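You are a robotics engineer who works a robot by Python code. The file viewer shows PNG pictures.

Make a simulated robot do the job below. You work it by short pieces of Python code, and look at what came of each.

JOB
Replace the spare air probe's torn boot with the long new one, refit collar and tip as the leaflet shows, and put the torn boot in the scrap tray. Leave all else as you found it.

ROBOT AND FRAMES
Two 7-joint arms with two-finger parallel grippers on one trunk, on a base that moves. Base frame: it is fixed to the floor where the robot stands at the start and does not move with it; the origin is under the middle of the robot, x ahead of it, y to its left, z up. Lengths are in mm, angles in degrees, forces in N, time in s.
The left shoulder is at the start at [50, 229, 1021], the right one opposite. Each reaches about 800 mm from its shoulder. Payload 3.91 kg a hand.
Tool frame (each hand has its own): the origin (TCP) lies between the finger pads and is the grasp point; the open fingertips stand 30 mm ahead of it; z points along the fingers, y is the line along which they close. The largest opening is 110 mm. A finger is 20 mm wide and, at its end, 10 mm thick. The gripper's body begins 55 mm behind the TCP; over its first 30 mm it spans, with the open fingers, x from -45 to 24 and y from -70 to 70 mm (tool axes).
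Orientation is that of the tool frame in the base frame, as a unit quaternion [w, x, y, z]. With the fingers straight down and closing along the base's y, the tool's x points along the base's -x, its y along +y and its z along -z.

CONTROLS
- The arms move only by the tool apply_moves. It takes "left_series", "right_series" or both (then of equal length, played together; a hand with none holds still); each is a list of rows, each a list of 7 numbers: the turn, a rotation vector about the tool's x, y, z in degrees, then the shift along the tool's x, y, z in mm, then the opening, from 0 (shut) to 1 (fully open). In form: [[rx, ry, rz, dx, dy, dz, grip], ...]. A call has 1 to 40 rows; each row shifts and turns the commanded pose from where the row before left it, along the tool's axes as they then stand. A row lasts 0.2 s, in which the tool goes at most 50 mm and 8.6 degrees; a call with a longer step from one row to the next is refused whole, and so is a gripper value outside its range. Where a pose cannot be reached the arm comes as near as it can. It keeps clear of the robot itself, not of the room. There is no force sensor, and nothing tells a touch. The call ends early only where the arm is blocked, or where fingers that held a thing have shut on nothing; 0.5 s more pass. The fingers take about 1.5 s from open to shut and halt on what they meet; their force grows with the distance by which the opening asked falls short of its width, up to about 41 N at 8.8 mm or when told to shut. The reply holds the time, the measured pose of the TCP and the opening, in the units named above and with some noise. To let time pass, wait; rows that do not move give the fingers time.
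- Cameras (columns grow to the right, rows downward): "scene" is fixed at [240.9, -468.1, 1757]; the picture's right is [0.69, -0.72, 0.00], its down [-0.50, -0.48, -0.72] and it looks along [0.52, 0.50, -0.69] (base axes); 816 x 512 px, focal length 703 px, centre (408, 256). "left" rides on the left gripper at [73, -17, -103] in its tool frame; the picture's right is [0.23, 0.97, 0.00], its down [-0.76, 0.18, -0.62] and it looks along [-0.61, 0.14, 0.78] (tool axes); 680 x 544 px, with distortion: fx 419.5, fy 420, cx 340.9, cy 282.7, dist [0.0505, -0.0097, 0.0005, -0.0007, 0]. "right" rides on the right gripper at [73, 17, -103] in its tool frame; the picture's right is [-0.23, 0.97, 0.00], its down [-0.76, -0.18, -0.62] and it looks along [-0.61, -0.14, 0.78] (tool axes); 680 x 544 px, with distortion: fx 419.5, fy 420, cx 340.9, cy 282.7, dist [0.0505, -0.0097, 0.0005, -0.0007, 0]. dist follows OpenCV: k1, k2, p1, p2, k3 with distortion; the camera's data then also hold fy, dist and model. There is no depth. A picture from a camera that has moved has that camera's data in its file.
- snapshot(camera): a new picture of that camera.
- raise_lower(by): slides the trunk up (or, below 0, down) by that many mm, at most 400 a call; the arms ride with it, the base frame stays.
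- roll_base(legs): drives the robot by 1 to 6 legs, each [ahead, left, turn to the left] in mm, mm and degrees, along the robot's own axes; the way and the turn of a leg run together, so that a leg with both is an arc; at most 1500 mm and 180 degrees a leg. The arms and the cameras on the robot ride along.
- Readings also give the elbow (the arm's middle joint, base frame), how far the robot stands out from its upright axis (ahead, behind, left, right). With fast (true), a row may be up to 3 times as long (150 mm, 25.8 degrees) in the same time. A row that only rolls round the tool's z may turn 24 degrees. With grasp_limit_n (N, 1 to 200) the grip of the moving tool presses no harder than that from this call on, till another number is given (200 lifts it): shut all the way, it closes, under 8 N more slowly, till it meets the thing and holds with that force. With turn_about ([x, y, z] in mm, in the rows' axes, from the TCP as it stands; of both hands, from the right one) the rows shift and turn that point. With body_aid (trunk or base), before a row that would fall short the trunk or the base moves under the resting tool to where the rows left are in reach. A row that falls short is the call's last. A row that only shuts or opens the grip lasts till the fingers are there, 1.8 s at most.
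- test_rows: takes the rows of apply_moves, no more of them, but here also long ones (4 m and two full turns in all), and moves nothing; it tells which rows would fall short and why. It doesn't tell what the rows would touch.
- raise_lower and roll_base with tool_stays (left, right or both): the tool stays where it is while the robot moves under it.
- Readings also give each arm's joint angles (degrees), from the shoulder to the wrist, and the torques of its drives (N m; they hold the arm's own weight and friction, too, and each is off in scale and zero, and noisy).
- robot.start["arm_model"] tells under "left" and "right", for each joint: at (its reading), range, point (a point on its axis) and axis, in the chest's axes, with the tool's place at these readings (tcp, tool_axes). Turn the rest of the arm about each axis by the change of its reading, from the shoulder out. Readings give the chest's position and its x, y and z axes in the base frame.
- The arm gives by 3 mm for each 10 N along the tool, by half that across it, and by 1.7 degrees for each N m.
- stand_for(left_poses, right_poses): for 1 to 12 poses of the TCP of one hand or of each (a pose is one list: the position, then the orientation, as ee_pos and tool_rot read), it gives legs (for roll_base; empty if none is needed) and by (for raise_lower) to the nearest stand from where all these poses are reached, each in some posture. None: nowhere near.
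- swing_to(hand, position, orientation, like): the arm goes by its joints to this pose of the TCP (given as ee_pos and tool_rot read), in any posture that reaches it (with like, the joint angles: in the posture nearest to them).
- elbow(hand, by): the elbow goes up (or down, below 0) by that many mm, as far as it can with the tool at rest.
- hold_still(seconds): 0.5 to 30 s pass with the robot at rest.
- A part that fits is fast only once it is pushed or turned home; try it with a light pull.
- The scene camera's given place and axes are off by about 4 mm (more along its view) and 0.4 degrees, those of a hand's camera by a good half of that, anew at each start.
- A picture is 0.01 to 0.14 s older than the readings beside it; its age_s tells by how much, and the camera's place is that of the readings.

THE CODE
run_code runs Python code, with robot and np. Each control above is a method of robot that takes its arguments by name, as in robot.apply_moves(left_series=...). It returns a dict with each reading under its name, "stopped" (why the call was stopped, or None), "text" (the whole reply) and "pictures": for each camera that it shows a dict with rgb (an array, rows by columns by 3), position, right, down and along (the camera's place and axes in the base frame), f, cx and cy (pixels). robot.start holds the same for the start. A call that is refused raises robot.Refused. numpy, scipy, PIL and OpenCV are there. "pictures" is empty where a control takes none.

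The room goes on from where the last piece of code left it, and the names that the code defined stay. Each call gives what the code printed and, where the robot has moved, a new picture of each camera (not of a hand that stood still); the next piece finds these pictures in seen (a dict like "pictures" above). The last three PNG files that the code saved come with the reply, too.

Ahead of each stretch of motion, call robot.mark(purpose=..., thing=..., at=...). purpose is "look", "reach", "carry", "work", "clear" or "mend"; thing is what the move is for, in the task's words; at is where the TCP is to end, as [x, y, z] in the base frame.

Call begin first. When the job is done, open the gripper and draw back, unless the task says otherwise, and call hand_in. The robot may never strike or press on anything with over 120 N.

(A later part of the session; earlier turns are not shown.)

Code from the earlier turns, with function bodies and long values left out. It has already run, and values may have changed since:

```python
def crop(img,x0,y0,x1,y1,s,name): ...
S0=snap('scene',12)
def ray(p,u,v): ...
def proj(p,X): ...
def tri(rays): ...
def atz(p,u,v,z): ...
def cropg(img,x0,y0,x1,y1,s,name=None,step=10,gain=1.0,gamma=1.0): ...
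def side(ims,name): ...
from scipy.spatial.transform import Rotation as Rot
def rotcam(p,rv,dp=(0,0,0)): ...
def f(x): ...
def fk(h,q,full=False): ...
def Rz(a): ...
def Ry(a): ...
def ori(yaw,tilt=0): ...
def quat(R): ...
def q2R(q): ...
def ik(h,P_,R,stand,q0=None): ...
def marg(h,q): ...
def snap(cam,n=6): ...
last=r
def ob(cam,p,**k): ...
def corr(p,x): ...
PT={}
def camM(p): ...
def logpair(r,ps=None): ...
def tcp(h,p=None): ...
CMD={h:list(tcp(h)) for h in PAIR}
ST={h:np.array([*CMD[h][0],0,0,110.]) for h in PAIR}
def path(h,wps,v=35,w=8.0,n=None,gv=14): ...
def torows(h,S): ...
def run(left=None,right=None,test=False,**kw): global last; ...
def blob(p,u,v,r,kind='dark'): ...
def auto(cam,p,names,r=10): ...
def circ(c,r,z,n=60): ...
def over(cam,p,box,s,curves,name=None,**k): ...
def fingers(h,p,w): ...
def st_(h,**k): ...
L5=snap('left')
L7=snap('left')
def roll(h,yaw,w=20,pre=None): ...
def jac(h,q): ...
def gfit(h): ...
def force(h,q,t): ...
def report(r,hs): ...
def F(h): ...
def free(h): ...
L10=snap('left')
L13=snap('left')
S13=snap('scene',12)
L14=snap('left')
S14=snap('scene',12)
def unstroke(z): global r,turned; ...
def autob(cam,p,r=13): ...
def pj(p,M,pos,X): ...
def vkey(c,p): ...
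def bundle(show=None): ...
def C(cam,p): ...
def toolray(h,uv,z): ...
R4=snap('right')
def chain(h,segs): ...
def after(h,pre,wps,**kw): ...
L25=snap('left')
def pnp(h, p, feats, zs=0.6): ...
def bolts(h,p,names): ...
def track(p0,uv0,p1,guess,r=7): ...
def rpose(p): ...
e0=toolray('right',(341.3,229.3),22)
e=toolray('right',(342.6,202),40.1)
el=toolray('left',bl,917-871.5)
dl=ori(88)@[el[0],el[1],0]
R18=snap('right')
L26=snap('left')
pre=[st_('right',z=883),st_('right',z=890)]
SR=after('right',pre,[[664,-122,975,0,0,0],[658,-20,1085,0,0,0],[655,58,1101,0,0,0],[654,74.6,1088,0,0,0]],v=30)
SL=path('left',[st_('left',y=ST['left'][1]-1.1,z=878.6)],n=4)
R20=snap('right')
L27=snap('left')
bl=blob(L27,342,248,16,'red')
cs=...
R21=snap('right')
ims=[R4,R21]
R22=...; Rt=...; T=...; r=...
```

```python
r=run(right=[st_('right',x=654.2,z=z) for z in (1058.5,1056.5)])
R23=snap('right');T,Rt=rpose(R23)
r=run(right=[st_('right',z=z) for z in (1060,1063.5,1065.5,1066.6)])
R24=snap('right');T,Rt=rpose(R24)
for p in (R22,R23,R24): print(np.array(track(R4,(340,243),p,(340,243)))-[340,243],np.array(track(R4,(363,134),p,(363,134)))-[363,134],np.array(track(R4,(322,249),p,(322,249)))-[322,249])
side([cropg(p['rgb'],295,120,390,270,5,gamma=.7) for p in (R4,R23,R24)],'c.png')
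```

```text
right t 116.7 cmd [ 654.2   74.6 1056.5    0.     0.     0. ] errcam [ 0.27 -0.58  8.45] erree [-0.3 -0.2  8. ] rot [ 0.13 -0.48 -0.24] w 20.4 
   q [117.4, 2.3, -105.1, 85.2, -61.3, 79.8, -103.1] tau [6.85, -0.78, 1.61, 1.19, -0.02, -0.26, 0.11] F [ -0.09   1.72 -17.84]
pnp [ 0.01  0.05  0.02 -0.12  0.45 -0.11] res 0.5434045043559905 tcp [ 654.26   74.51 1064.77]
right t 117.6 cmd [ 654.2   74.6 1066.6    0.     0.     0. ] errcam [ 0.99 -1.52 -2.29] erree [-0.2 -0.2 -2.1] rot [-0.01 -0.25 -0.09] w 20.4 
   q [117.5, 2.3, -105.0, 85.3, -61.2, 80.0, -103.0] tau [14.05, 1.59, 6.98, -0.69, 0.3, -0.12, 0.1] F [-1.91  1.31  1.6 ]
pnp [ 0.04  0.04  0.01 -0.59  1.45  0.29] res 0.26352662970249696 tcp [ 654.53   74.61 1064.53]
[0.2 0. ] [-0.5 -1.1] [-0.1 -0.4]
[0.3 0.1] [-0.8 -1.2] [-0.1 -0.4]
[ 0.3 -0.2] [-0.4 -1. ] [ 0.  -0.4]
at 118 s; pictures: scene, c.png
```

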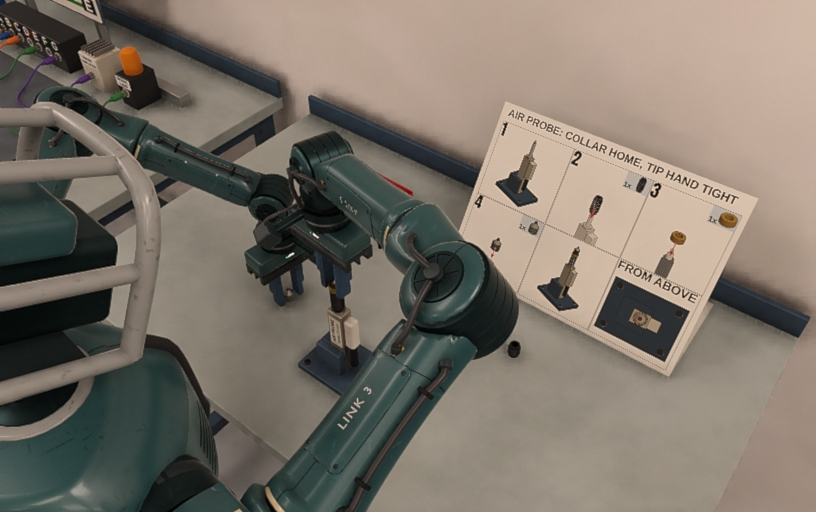

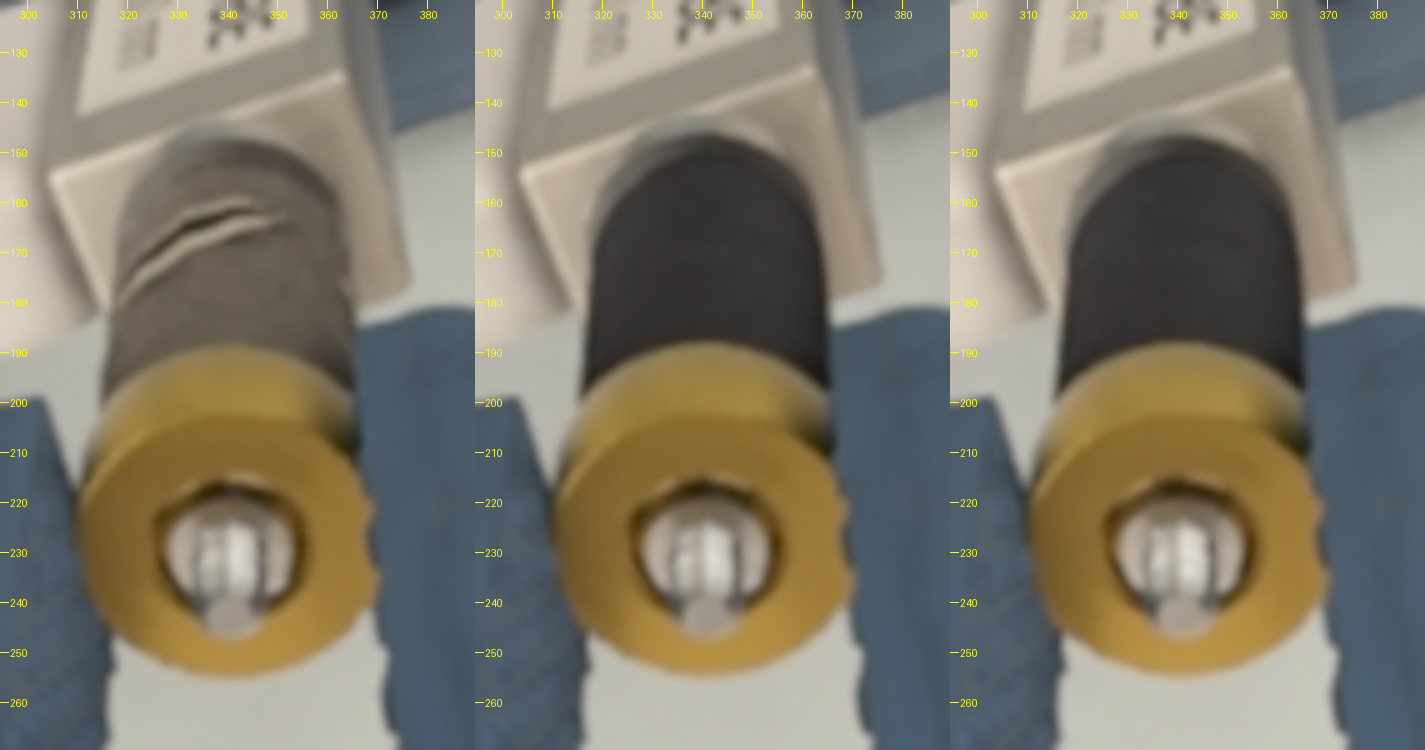

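```python
r=run(right=[st_('right',z=1067.5)])
R25=snap('right');T,Rt=rpose(R25)
for p in (R24,R25): print(np.array(track(R4,(340,243),p,(340,243)))-[340,243],np.array(track(R4,(363,134),p,(363,134)))-[363,134],np.array(track(R4,(322,249),p,(322,249)))-[322,249])
```

```text
right t 117.9 cmd [ 654.2   74.6 1067.5    0.     0.     0. ] errcam [ 1.07 -1.55 -3.22] erree [-0.2 -0.1 -3. ] rot [-0.05 -0.14 -0.08] w 20.4 
   q [117.4, 2.2, -105.0, 85.2, -61.1, 80.1, -103.1] tau [14.59, 1.21, 7.59, -2.28, 0.1, -0.44, 0.03] F [-0.4   2.72  3.34]
pnp [ 0.05  0.04  0.01 -0.56  1.56  0.34] res 0.2824877670638557 tcp [ 654.64   74.73 1064.56]
[ 0.3 -0.2] [-0.4 -1. ] [ 0.  -0.4]
[ 0.3 -0.2] [-0.6 -0.9] [-0.1 -0.4]
at 118 s; pictures: scene
```

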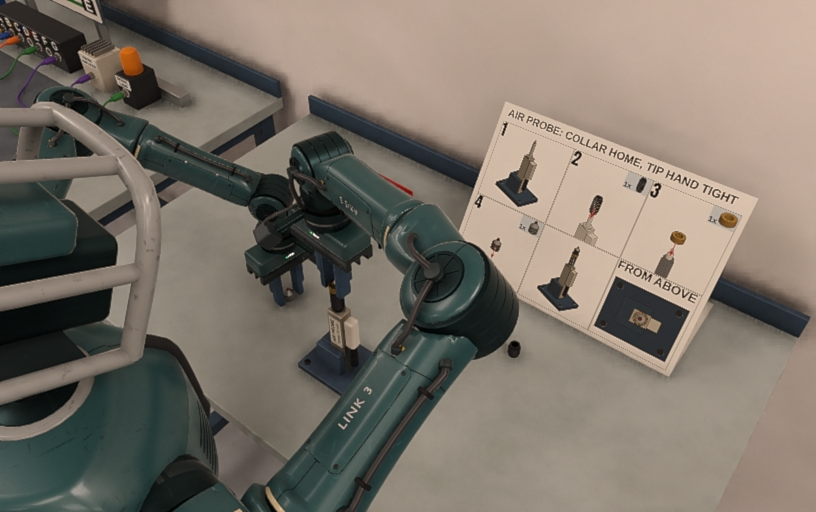

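```python
robot.mark(purpose="clear",thing="collar",at=[630,-175,1160])
r=run(left=[st_('left',w=22),st_('left',w=0),st_('left',w=0)],right=[st_('right',z=1064.8),st_('right',z=1064.8,w=36)])
L28=snap('left',3);bl=blob(L28,342,248,16,'red');print(bl)
assert 17<r['left_gripper_width']<19 and r['right_gripper_width']>30
robot.mark(purpose="carry",thing="probe tip",at=[655,74.6,1089])
pre=[st_('right',z=1070),st_('right',z=1083)]
SR=after('right',pre,[[653,55,1105,0,0,45],[640,-80,1140,0,0,85],[630,-175,1160,0,0,110]],n=10)
pre=[st_('left',z=881),st_('left',z=888)]
SL=after('left',pre,[[688,248,975,88,0,0],[672,165,1080,88,0,0],[658,92,1100,88,0,0],[655,75.2,1086.5,88,0,0]],n=14)
run(left=SL,right=SR,test=True)
r=run(left=SL,right=SR);free('left')
L29=snap('left');S29=snap('scene',12);bl=blob(L29,342,248,16,'red');print(bl,toolray('left',bl,10))
cs=[circ(PT['ctop'],10.9,1042.5),circ(PT['ctop'],10.9,1033)]
side([over('left',L29,(270,100,410,280),5,cs,gamma=.7),over('left',L13,(270,100,410,280),5,cs,gamma=.7)],'c.png')
over('scene',S29,(318,250,354,320),13,[],'b.png',gamma=.7,step=5)
```

```text
left t 118.8 cmd [689.76 255.73 878.6   88.     0.     0.  ] errcam [-1.56  0.29  3.06] erree [-0.96  0.07  4.4 ] rot [0.14 0.09 0.29] w 17.8 
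   q [103.7, 47.5, -124.5, 103.5, 93.8, -64.6, 140.5] tau [12.62, -1.31, 5.39, -0.71, 0.04, 0.04, -0.05] F [ 0.04 -0.3  -0.35]
right t 118.8 cmd [ 654.2   74.6 1064.8    0.     0.    36. ] errcam [ 0.08  0.05 -0.04] erree [-0.7  1.3  0.1] rot [-0.02 -0.05 -0.14] w 35.9 
   q [117.4, 2.2, -104.9, 85.1, -61.1, 80.1, -103.0] tau [13.71, 1.6, 5.51, -1.43, -0.11, 0.1, 0.1] F [-0.04 -0.08 -0.52]
(np.float64(343.29), np.float64(245.37))
16 rows: every row is in reach
left t 122.5 cmd [ 655.    75.2 1086.5   88.     0.     0. ] errcam [ 1.13 -1.51  3.34] erree [ 0.2 -2.   4.4] rot [0.2  0.07 0.36] w 17.8 
   q [122.3, 24.0, -107.0, 100.8, 118.5, -82.7, 158.7] tau [12.34, 0.23, 5.44, -3.4, 0.03, 0.01, -0.11] F [ 0.07 -0.23 -0.12]
right t 122.5 cmd [ 630. -175. 1160.    0.    0.  110.] errcam [ 0.76 -0.87 -0.73] erree [ 1.2 -0.7 -1.7] rot [ 0.22 -0.12 -0.01] w 108.3 
   q [130.5, 45.6, -104.0, 107.8, -58.8, 96.4, -119.4] tau [11.0, -3.44, 5.45, -1.38, -0.08, 0.05, 0.14] F [-0.1   0.17 -0.32]
(np.float64(343.51), np.float64(245.5)) [ 1.3   0.39 10.  ]
at 122 s; pictures: scene, right, left, c.png, b.png
```

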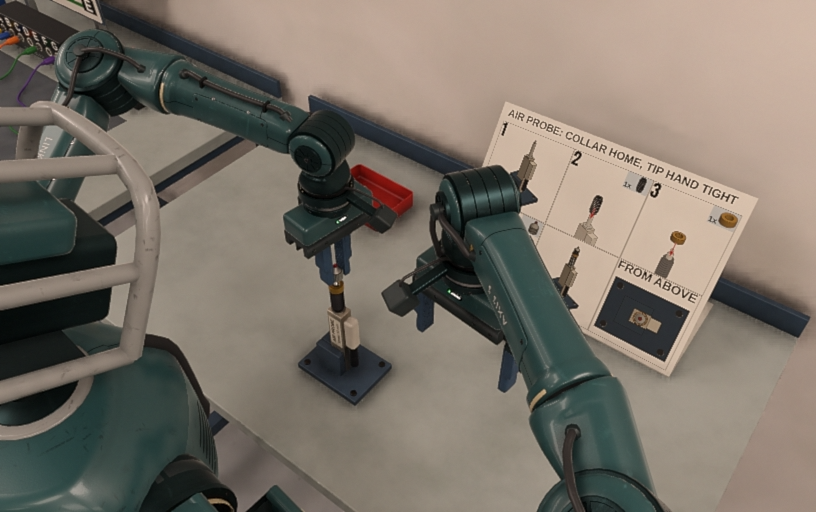

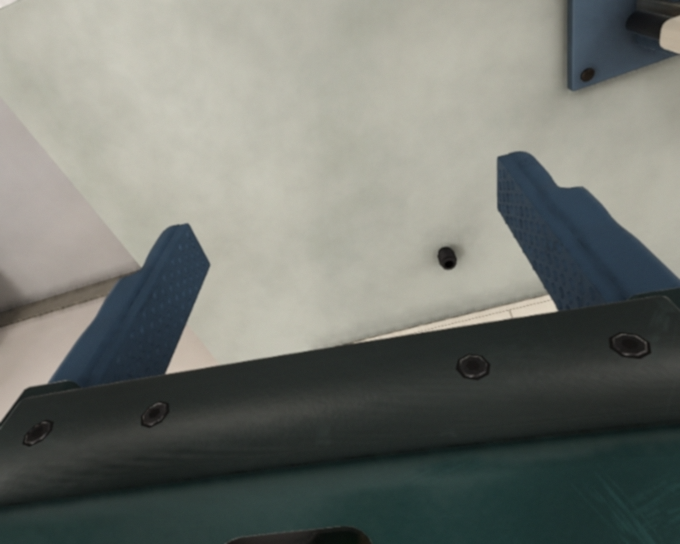

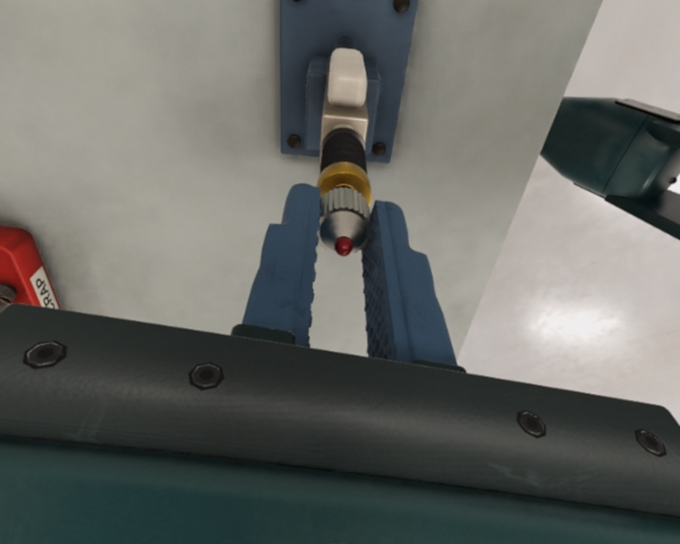

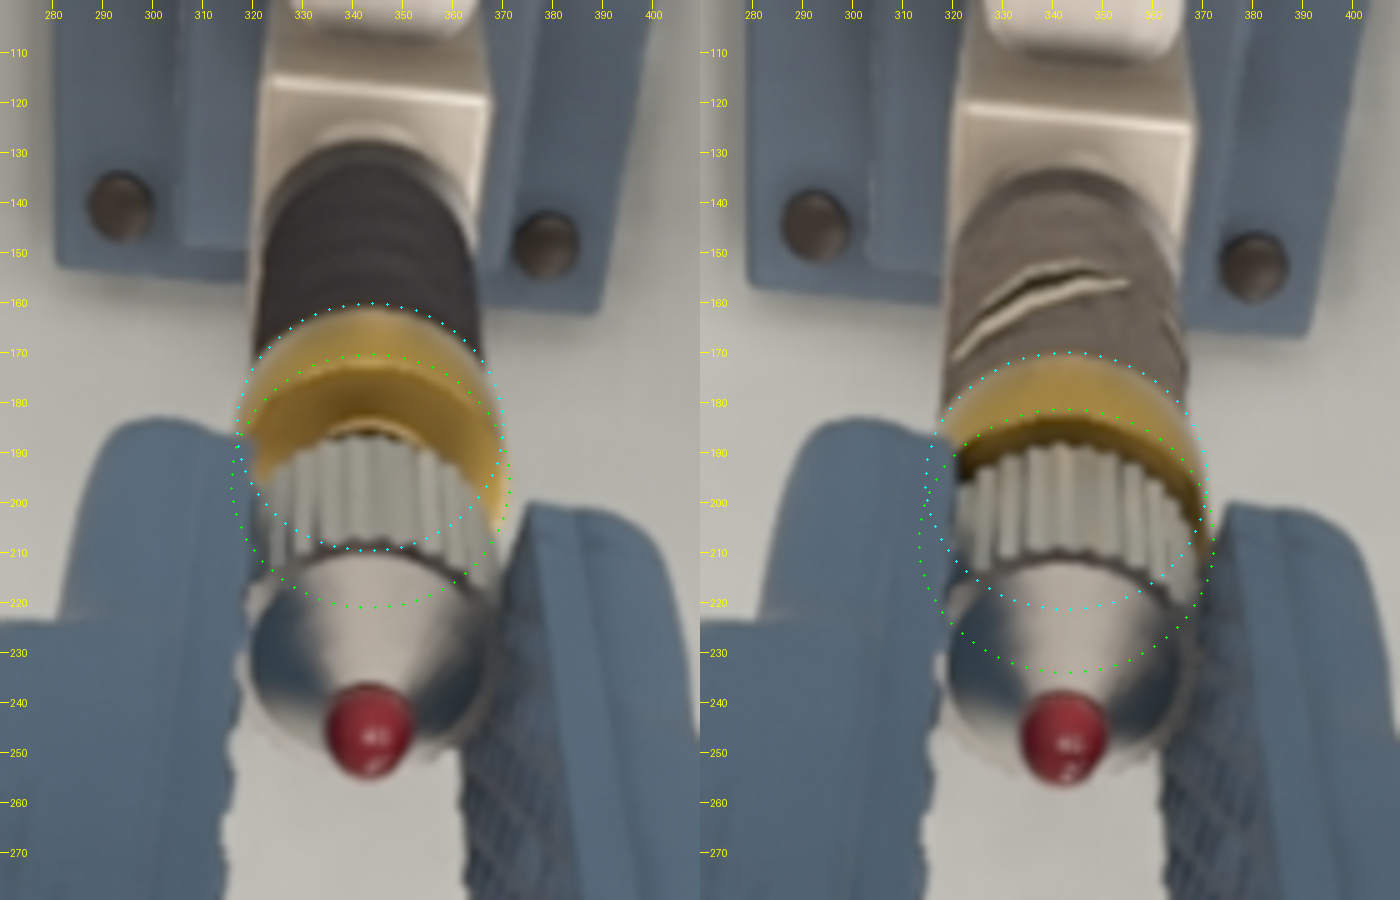

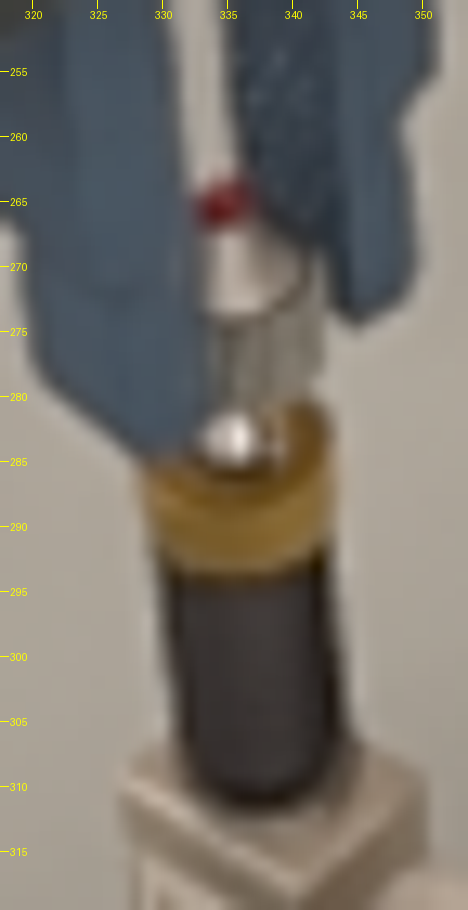

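```python
c13=C('left',L13)
PT['a1']=atz(c13,367.5,125,987.7);PT['a2']=atz(c13,322,121,987.7)
def lpose(p):
    f=bolts('left',p,['NL','FL'])
    for n,uv in dict(a1=(367.5,125),a2=(322,121)).items(): f[n]=track(L13,uv,p,proj(C('left',p),PT[n])[0])
    return pnp('left',p,f)
T,Rt=lpose(L29)
for zz in (10,11,12):
    b=toolray('left',bl,zz);print(zz,b,'ball',T+Rt@b,'bottom',T+Rt@(b+[0,0,23]))
print('ref ball L13',atz(c13,342.4,246.72,1067.5),'L7',atz(C('left',L7),342.89,247.19,1066.3))
print(tri([ray(C('left',L29),*bl),ray(C('scene',S0),*blob(S29,334.5,265.5,4,'red'))]),blob(S29,334.5,265.5,4,'red'),blob(S13,334.5,270.5,4,'red'),proj(C('scene',S0),[[654.9,74.6,1079],[654.9,74.6,1067.5]]))
```

```text
pnp [-0.02  0.01  0.01  0.19 -0.39  0.38] res 0.28685209503248643 tcp [ 656.3    73.27 1090.2 ]
10 [ 1.3   0.39 10.  ] ball [ 655.85   72.01 1080.2 ] bottom [ 655.82   72.08 1057.2 ]
11 [ 0.66  0.55 11.  ] ball [ 655.71   72.66 1079.2 ] bottom [ 655.68   72.73 1056.2 ]
12 [ 0.01  0.71 12.  ] ball [ 655.57   73.31 1078.2 ] bottom [ 655.54   73.38 1055.2 ]
ref ball L13 [ 655.15   74.49 1067.5 ] L7 [ 655.16   74.6  1066.3 ]
(array([ 655.75,   72.51, 1079.53]), [0.06, 0.06]) (np.float64(334.82), np.float64(265.3)) (np.float64(334.51), np.float64(271.0)) [[333.39 265.17]
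 [334.03 271.1 ]]
at 122 s; pictures: none, as the robot has not moved
```

```python
bt_=np.array([.7,.55,34]);tgt=np.array([655.15,74.5])
r=run(left=[st_('left',x=654.6,y=76.4,z=1085),st_('left',x=654.45,y=77,z=1083.5),st_('left',x=654.45,y=77,z=1082.5)])
L30=snap('left');T,Rt=lpose(L30);b=T+Rt@bt_;print('bottom',b)
d=tgt-b[:2]
if np.linalg.norm(d)<1.3:
    robot.mark(purpose="work",thing="probe tip",at=[655,74.6,1076])
    x,y=ST['left'][:2]+d*.8;z0=ST['left'][2];z1=z0-(b[2]-1044.0)
    r=run(left=[st_('left',x=x,y=y,z=z) for z in np.linspace(z0-.5,z1,6)])
    L31=snap('left');T,Rt=lpose(L31);print('bottom',T+Rt@bt_,blob(L31,342,248,16,'red'))
    S31=snap('scene',12)
    side([cropg(p['rgb'],280,120,410,290,5) for p in (L14,L31)],'a.png')
    side([cropg(s['rgb'],318,258,354,320,13,step=5,gamma=.7) for s in (S14,S31)],'b.png')
```

```text
left t 123.5 cmd [ 654.45   77.   1082.5    88.      0.      0.  ] errcam [ 2.34 -1.28  3.72] erree [ 0.85 -0.5   1.9 ] rot [0.2  0.08 0.35] w 17.8 
   q [121.9, 24.4, -107.3, 101.5, 117.9, -82.2, 158.9] tau [12.64, 1.12, 5.11, -2.68, -0.08, 0.05, -0.06] F [ 0.43  0.02 -0.63]
pnp [-0.02  0.02  0.01 -0.75 -0.13 -0.99] res 0.19419930551947573 tcp [ 655.99   75.55 1085.22]
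bottom [ 655.36   74.98 1051.22]
left t 124.8 cmd [ 654.28   76.62 1075.28   88.      0.      0.  ] errcam [ 0.88 -1.31  5.08] erree [ 0.52 -0.72  4.32] rot [0.16 0.11 0.17] w 17.8 
   q [121.3, 24.4, -107.6, 101.9, 117.3, -81.6, 159.2] tau [11.59, -0.24, 4.83, -2.58, -0.1, 0.27, 0.02] F [ 0.81 -1.16 -3.31]
pnp [ 0.    0.02  0.02  0.51  0.11 -0.49] res 0.30325244056368206 tcp [ 655.61   75.42 1079.89]
bottom [ 654.97   74.84 1045.89] (np.float64(343.23), np.float64(245.38))
at 125 s; pictures: scene, left, a.png, b.png
```

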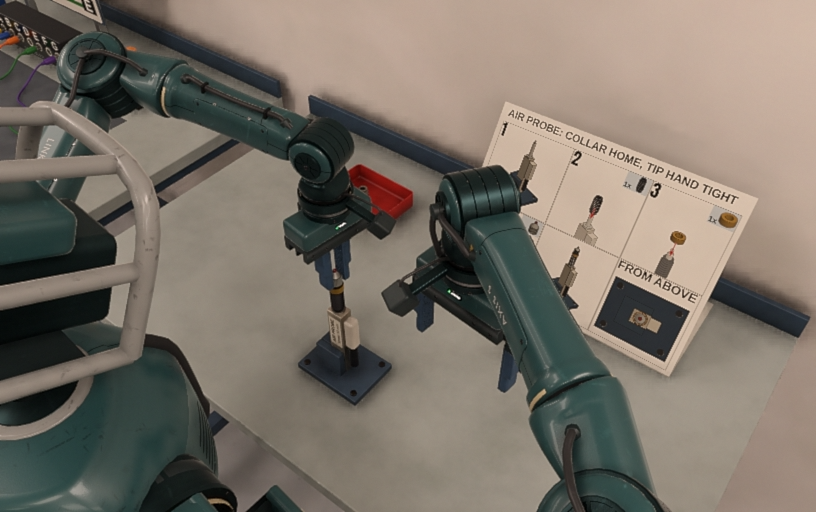

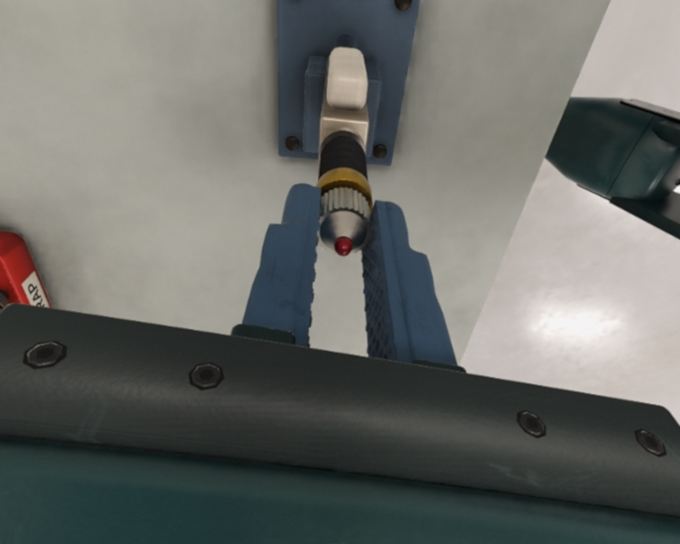

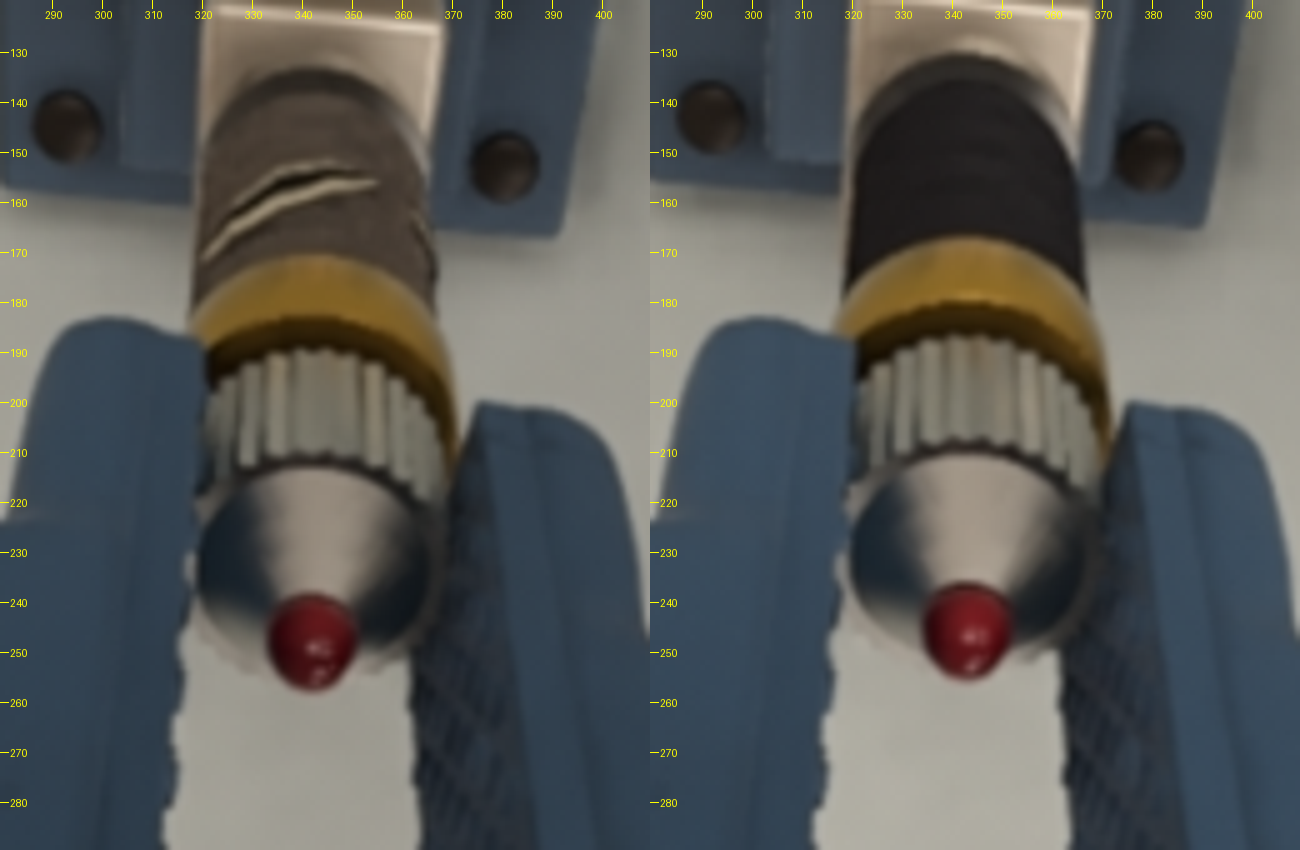

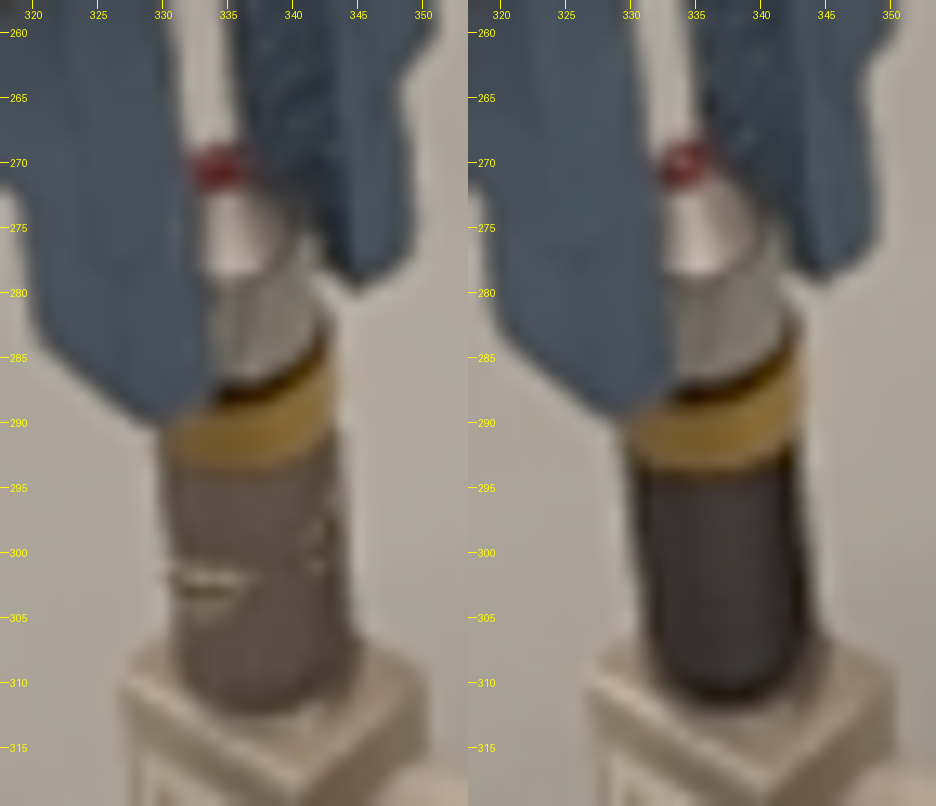

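```python
ecc=np.array([.6,.3,0]);c0=ST['left'][:3]+ori(88)@ecc
Sx=path('left',[st_('left',yaw=-228)],w=8.4)
for i,s in enumerate(Sx):
    s[:3]=c0-ori(s[3])@ecc;s[2]=c0[2]-.6-.5*(i+1)/len(Sx)
print(len(Sx),c0)
r=run(left=Sx);turned=316
L32=snap('left');print(blob(L32,342,248,16,'red'))
side([cropg(p['rgb'],280,120,410,290,5) for p in (L5,L32)],'a.png')
```

```text
40 [ 653.96   76.03 1075.28]
left t 133.1 cmd [ 653.78   76.68 1074.18 -228.      0.      0.  ] errcam [-0.47 -0.66  3.15] erree [-1.08 -1.38  4.82] rot [-0.31  0.    0.24] w 17.8 
   q [97.9, 26.1, -79.3, 102.4, 100.2, -101.9, -149.8] tau [12.08, 1.16, 5.31, -1.53, -0.14, -0.27, -0.07] F [ 0.57  1.39 -2.33]
(np.float64(343.16), np.float64(245.34))
at 133 s; pictures: scene, left, a.png
```

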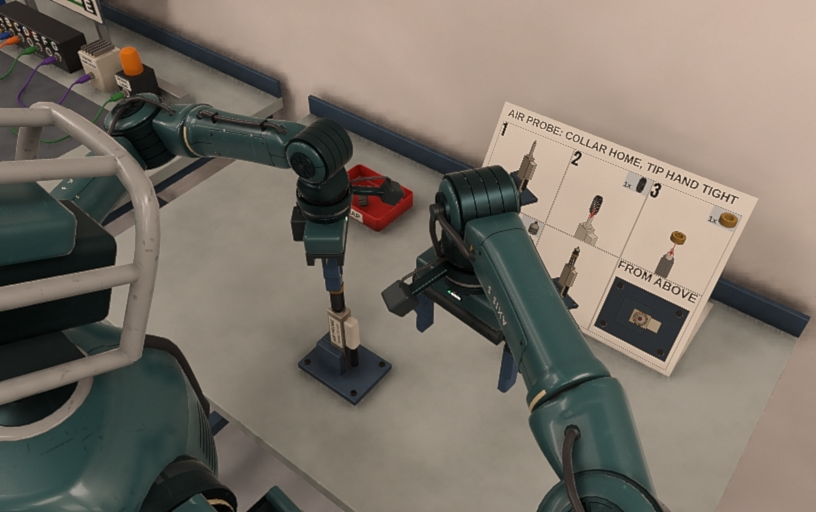

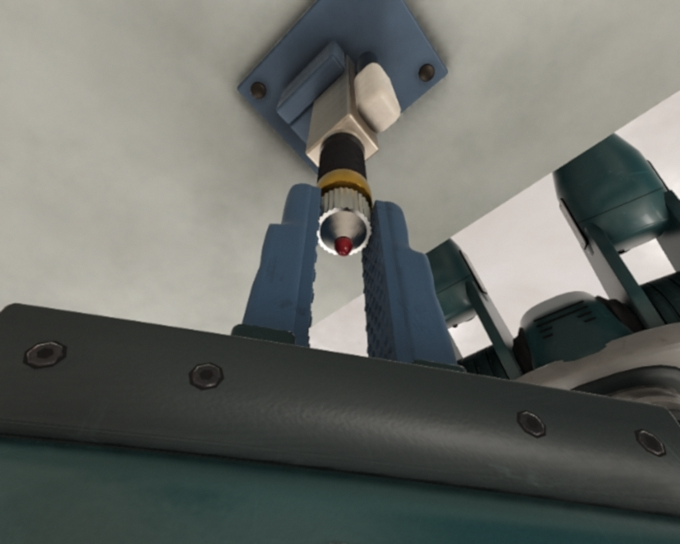

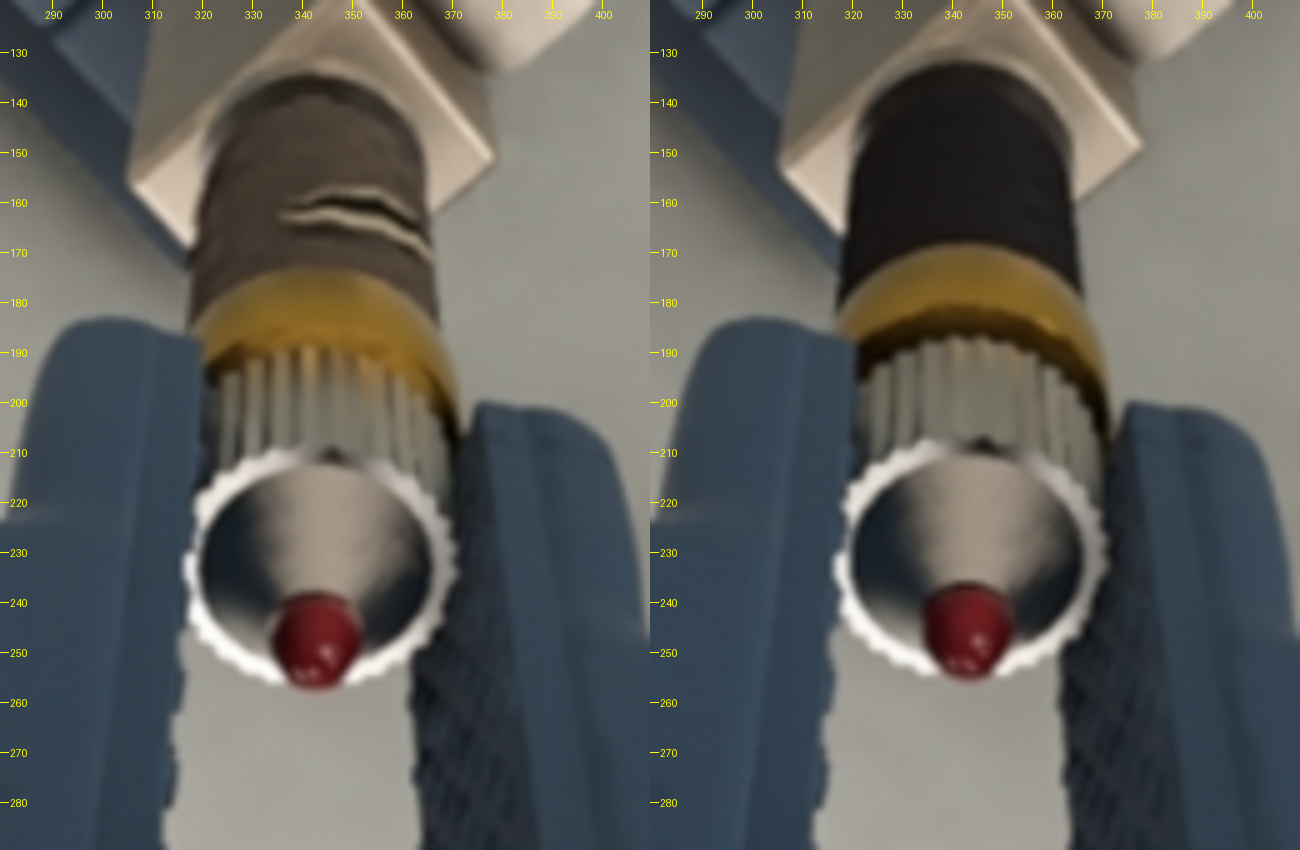

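```python
def gap(p):
    b=blob(p,342,247,16,'red');u=int(round(b[0]))
    a=p['rgb'][155:182,u-3:u+4].mean(1);g=a[:,0]-a[:,2];g=a.mean(1)+g*.5
    th=(g[:6].mean()+g[-7:-3].mean())/2;i=np.argmax(g>th);v=155+i-1+(th-g[i-1])/(g[i]-g[i-1])
    return b,round(b[1]-v,2)
print([gap(p)[1] for p in (L5,L7,L10,L13,L14,L31,L32)])
GL=[]
def stroke(z,end=-228,w=16):
    global r,turned
    s=st_('left',x=654.1,y=75.9,z=z);s2=s.copy();s2[5]=30
    r=run(left=roll('left',88,21,pre=[st_('left',w=30),s2]))
    p=snap('left',3);bb=gap(p);print('open',bb);bb=bb[0]
    assert abs(bb[0]-342.5)<5 and abs(bb[1]-247.4)<5 and not r['stopped']
    r=run(left=roll('left',end,w,pre=[st_('left',w=0),st_('left',w=0,z=z-1)]));turned+=88-end
    p=snap('left');GL.append(p);print('turned',turned,gap(p))
    return abs(r['left_joint torques'][6])<.17 and not r['stopped']
for z in (1074.6,1074.0,1073.4):
    if not stroke(z): break
side([cropg(p['rgb'],300,150,390,270,5) for p in GL],'a.png')
```

```text
[np.float64(86.1), np.float64(89.62), np.float64(88.14), np.float64(89.82), np.float64(90.74), np.float64(78.24), np.float64(76.73)]
left t 138.0 cmd [ 654.1   75.9 1074.6   88.     0.    30. ] errcam [ 1.18 -1.61  3.08] erree [1.1 0.2 3.6] rot [0.14 0.09 0.25] w 29.9 
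   q [121.3, 24.4, -107.4, 102.0, 117.2, -81.7, 159.3] tau [12.9, 0.67, 5.28, -2.7, -0.02, 0.02, -0.01] F [ 0.12 -0.03 -0.09]
open ((np.float64(340.69), np.float64(247.8)), np.float64(77.8))
left t 143.5 cmd [ 654.1   75.9 1073.6 -228.     0.     0. ] errcam [-0.03 -0.65  3.99] erree [ 0.9 -1.3  3.6] rot [0.02 0.11 0.31] w 17.8 
   q [97.9, 25.8, -79.5, 102.1, 100.2, -102.1, -149.6] tau [13.38, 0.23, 6.21, -1.2, -0.15, -0.17, -0.09] F [0.46 0.71 0.52]
turned 632 ((np.float64(342.73), np.float64(247.85)), np.float64(76.49))
left t 147.9 cmd [ 654.1   75.9 1074.    88.     0.    30. ] errcam [0.19 0.59 3.59] erree [0.2 0.5 1.9] rot [-0.06  0.14  0.26] w 29.5 
   q [121.0, 24.6, -107.4, 102.2, 117.0, -81.4, 159.4] tau [13.22, 0.08, 5.15, -2.6, 0.09, 0.08, -0.02] F [-0.26 -0.45 -0.18]
open ((np.float64(340.96), np.float64(246.93)), np.float64(76.78))
left t 153.5 cmd [ 654.1   75.9 1073.  -228.     0.     0. ] errcam [-0.77 -2.46  3.9 ] erree [ 1.3 -0.1  3.9] rot [ 0.08  0.1  -0.11] w 17.9 
   q [98.0, 25.9, -79.8, 102.3, 100.3, -101.7, -150.1] tau [13.09, 0.47, 6.17, -1.14, -0.11, -0.1, -0.08] F [0.38 0.45 0.07]
turned 948 ((np.float64(342.82), np.float64(247.42)), np.float64(75.68))
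left t 158.0 cmd [ 654.1   75.9 1073.4   88.     0.    30. ] errcam [ 2.33 -0.25  2.65] erree [1.  0.  3.1] rot [0.1  0.28 0.44] w 29.6 
   q [121.0, 24.5, -107.3, 102.0, 117.1, -81.7, 159.5] tau [12.76, 0.39, 5.48, -2.54, 0.05, -0.06, -0.08] F [-0.37  0.1   0.05]
open ((np.float64(342.85), np.float64(246.72)), np.float64(75.87))
left t 163.5 cmd [ 654.1   75.9 1072.4 -228.     0.     0. ] errcam [ 0.96 -0.61  3.96] erree [ 0.5 -0.5  3.6] rot [-0.05  0.16 -0.19] w 17.9 
   q [97.7, 25.9, -79.6, 102.3, 100.1, -101.9, -150.1] tau [13.4, -0.09, 6.09, -1.12, -0.06, -0.06, -0.09] F [0.17 0.13 0.23]
turned 1264 ((np.float64(342.85), np.float64(247.35)), np.float64(75.01))
at 163 s; pictures: scene, a.png
```

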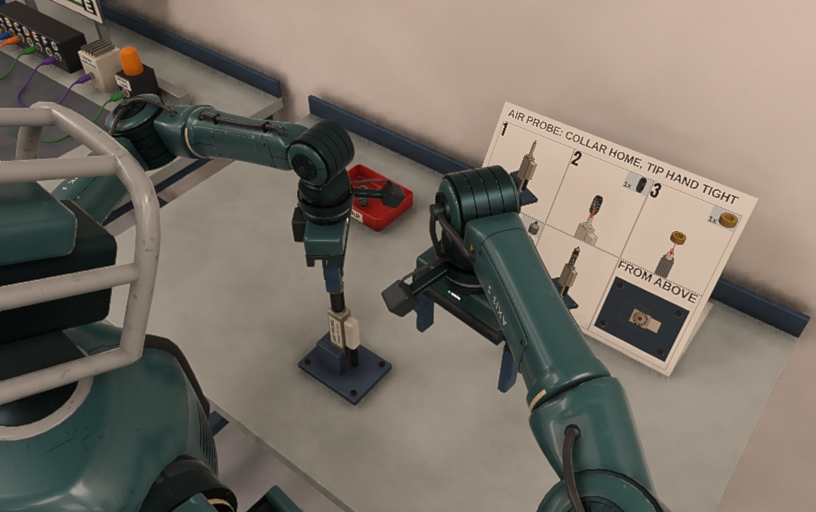

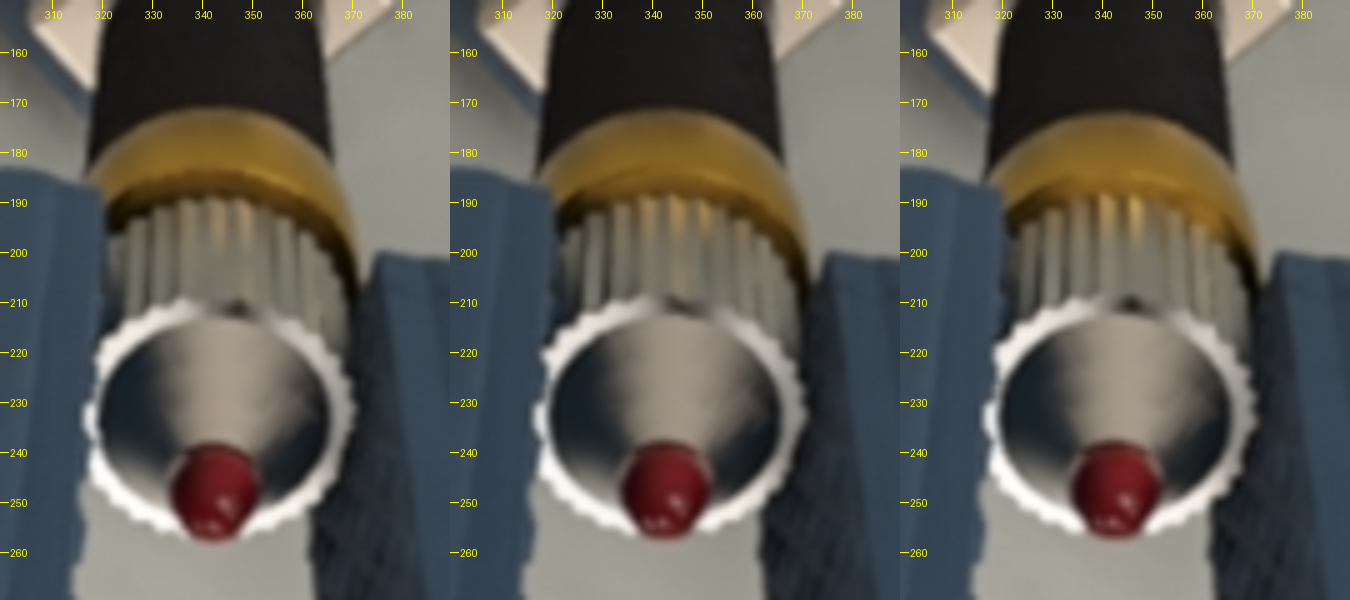

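```python
ok=stroke(1072.8,end=-22)
def yawerr():
    a=Rot.from_matrix(tcp('left')[1]@CMD['left'][1].T).as_rotvec(degrees=True)[2];b=Rot.from_matrix(q2R(last['left_tool_rot'])@CMD['left'][1].T).as_rotvec(degrees=True)[2];return round((a+b)/2,2)
TL=[GL[-1]]
while ok and ST['left'][3]>-200:
    y=ST['left'][3]
    r=run(left=[st_('left',yaw=y-8),st_('left',yaw=y-16)]);turned+=16
    p=snap('left',3);TL.append(p);print('turned',turned,'tau7',r['left_joint torques'][6],'yawerr',yawerr(),gap(p))
    ok=abs(r['left_joint torques'][6])<.19 and not r['stopped']
side([cropg(p['rgb'],312,160,374,262,4) for p in TL[-6:]],'a.png')
```

```text
left t 168.0 cmd [ 654.1   75.9 1072.8   88.     0.    30. ] errcam [ 0.76 -1.21  2.74] erree [ 1.  -0.1  3.3] rot [-0.02  0.11  0.27] w 29.6 
   q [120.8, 24.6, -107.2, 102.2, 116.8, -81.6, 159.4] tau [12.45, 1.06, 5.63, -2.83, 0.02, -0.02, -0.09] F [-0.05  0.07  0.22]
open ((np.float64(342.17), np.float64(246.6)), np.float64(74.89))
left t 171.0 cmd [ 654.1   75.9 1071.8  -22.     0.     0. ] errcam [ 2.83 -1.87  3.6 ] erree [ 1.8 -2.6  3.5] rot [-0.17 -0.4  -0.02] w 17.8 
   q [110.3, 26.4, -94.6, 102.3, 108.4, -90.4, 53.3] tau [12.45, 1.0, 5.52, -0.94, 0.47, -0.95, -0.07] F [-3.35  3.58  0.27]
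turned 1374 ((np.float64(342.69), np.float64(246.67)), np.float64(74.86))
left t 171.7 cmd [ 654.1   75.9 1071.8  -38.     0.     0. ] errcam [ 1.93 -0.39  3.69] erree [ 1.6 -2.8  3.5] rot [-0.27 -0.18  0.14] w 17.8 
   q [108.6, 26.6, -92.5, 102.4, 107.3, -91.7, 37.8] tau [12.36, 1.04, 5.11, -0.92, 0.73, -1.43, -0.08] F [-4.88  5.45  0.33]
turned 1390 tau7 -0.08 yawerr 0.16 ((np.float64(342.61), np.float64(246.76)), np.float64(74.78))
left t 172.4 cmd [ 654.1   75.9 1071.8  -54.     0.     0. ] errcam [ 0.77 -3.23  4.19] erree [ 1.4 -3.   3.4] rot [-0.37 -0.06 -0.14] w 17.8 
   q [107.6, 26.6, -91.5, 102.4, 106.7, -92.4, 21.8] tau [12.4, 1.07, 5.22, -0.74, 0.86, -1.37, -0.06] F [-5.34  5.12  0.47]
turned 1406 tau7 -0.06 yawerr -0.15 ((np.float64(342.51), np.float64(246.94)), np.float64(74.81))
left t 173.1 cmd [ 654.1   75.9 1071.8  -70.     0.     0. ] errcam [ 0.83 -2.48  3.37] erree [ 2.  -1.7  3.2] rot [-0.44  0.04 -0.13] w 17.8 
   q [106.0, 26.6, -89.6, 102.4, 105.7, -93.8, 6.2] tau [12.61, 2.4, 5.0, -0.83, 0.44, -1.5, -0.16] F [-3.59  6.37  0.3 ]
turned 1422 tau7 -0.16 yawerr -0.09 ((np.float64(342.6), np.float64(246.98)), np.float64(74.74))
left t 173.9 cmd [ 654.1   75.9 1071.8  -86.     0.     0. ] errcam [ 0.9  -1.8   3.61] erree [ 1.6 -1.7  3.2] rot [-0.39 -0.02  0.38] w 17.8 
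   q [105.5, 26.6, -88.9, 102.3, 105.3, -94.3, -9.2] tau [13.74, 0.76, 4.74, -0.96, 0.23, -1.24, -0.24] F [-2.51  5.16  0.31]
turned 1438 tau7 -0.24 yawerr 0.42 ((np.float64(342.26), np.float64(247.2)), np.float64(74.63))
at 174 s; pictures: scene, left, a.png
```

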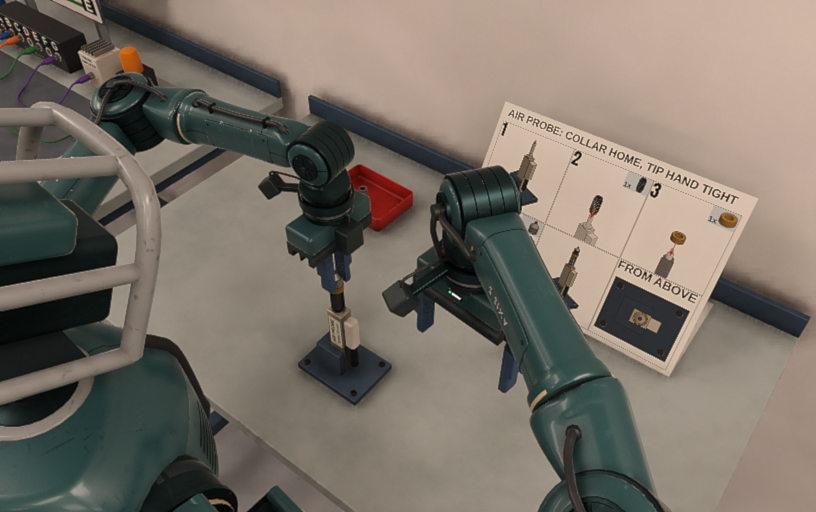

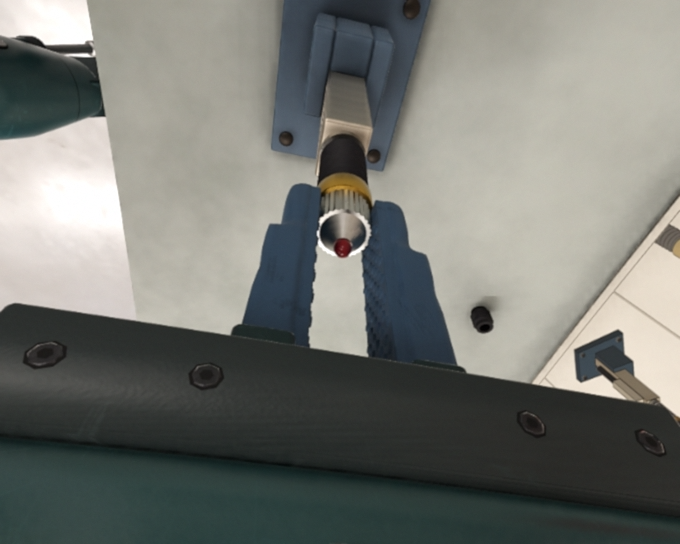

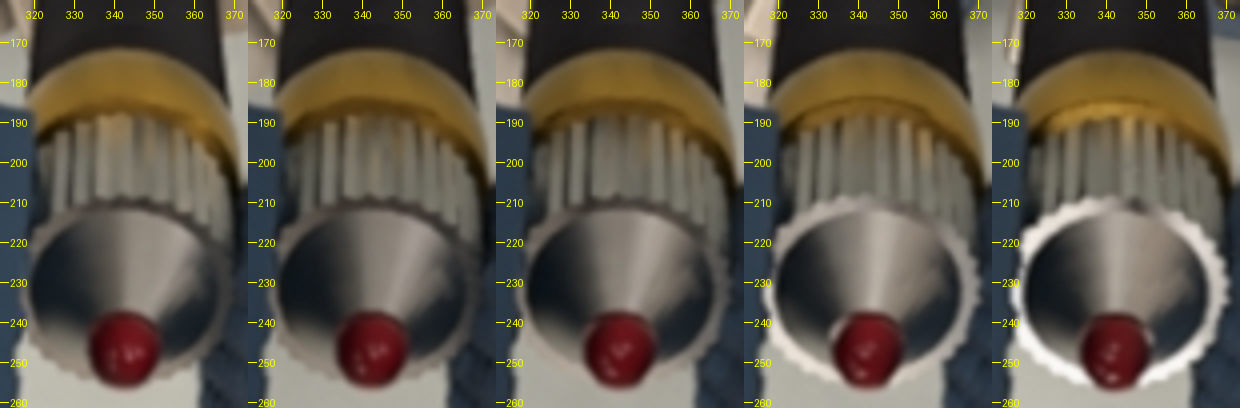

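```python
y=ST['left'][3]
r=run(left=[st_('left',yaw=y-3,x=654.4,y=75.3),st_('left',yaw=y-6,x=654.6,y=75.0)]);turned+=6
p=snap('left');TL.append(p);print('turned',turned,'tau7',r['left_joint torques'][6],'yawerr',yawerr(),gap(p))
side([cropg(p['rgb'],312,160,374,262,8) for p in TL[-2:]],'a.png')
```

```text
left t 174.7 cmd [ 654.6   75.  1071.8  -92.     0.     0. ] errcam [ 1.1  -1.91  3.17] erree [ 1.  -0.6  3.2] rot [-0.12 -0.03  0.29] w 17.8 
   q [104.9, 26.4, -88.3, 102.2, 104.9, -95.1, -15.0] tau [13.36, 1.6, 5.82, -1.27, -0.06, -0.61, -0.25] F [-0.47  2.83  0.81]
turned 1444 tau7 -0.25 yawerr 0.33 ((np.float64(342.26), np.float64(247.57)), np.float64(74.22))
at 175 s; pictures: scene, left, a.png
```

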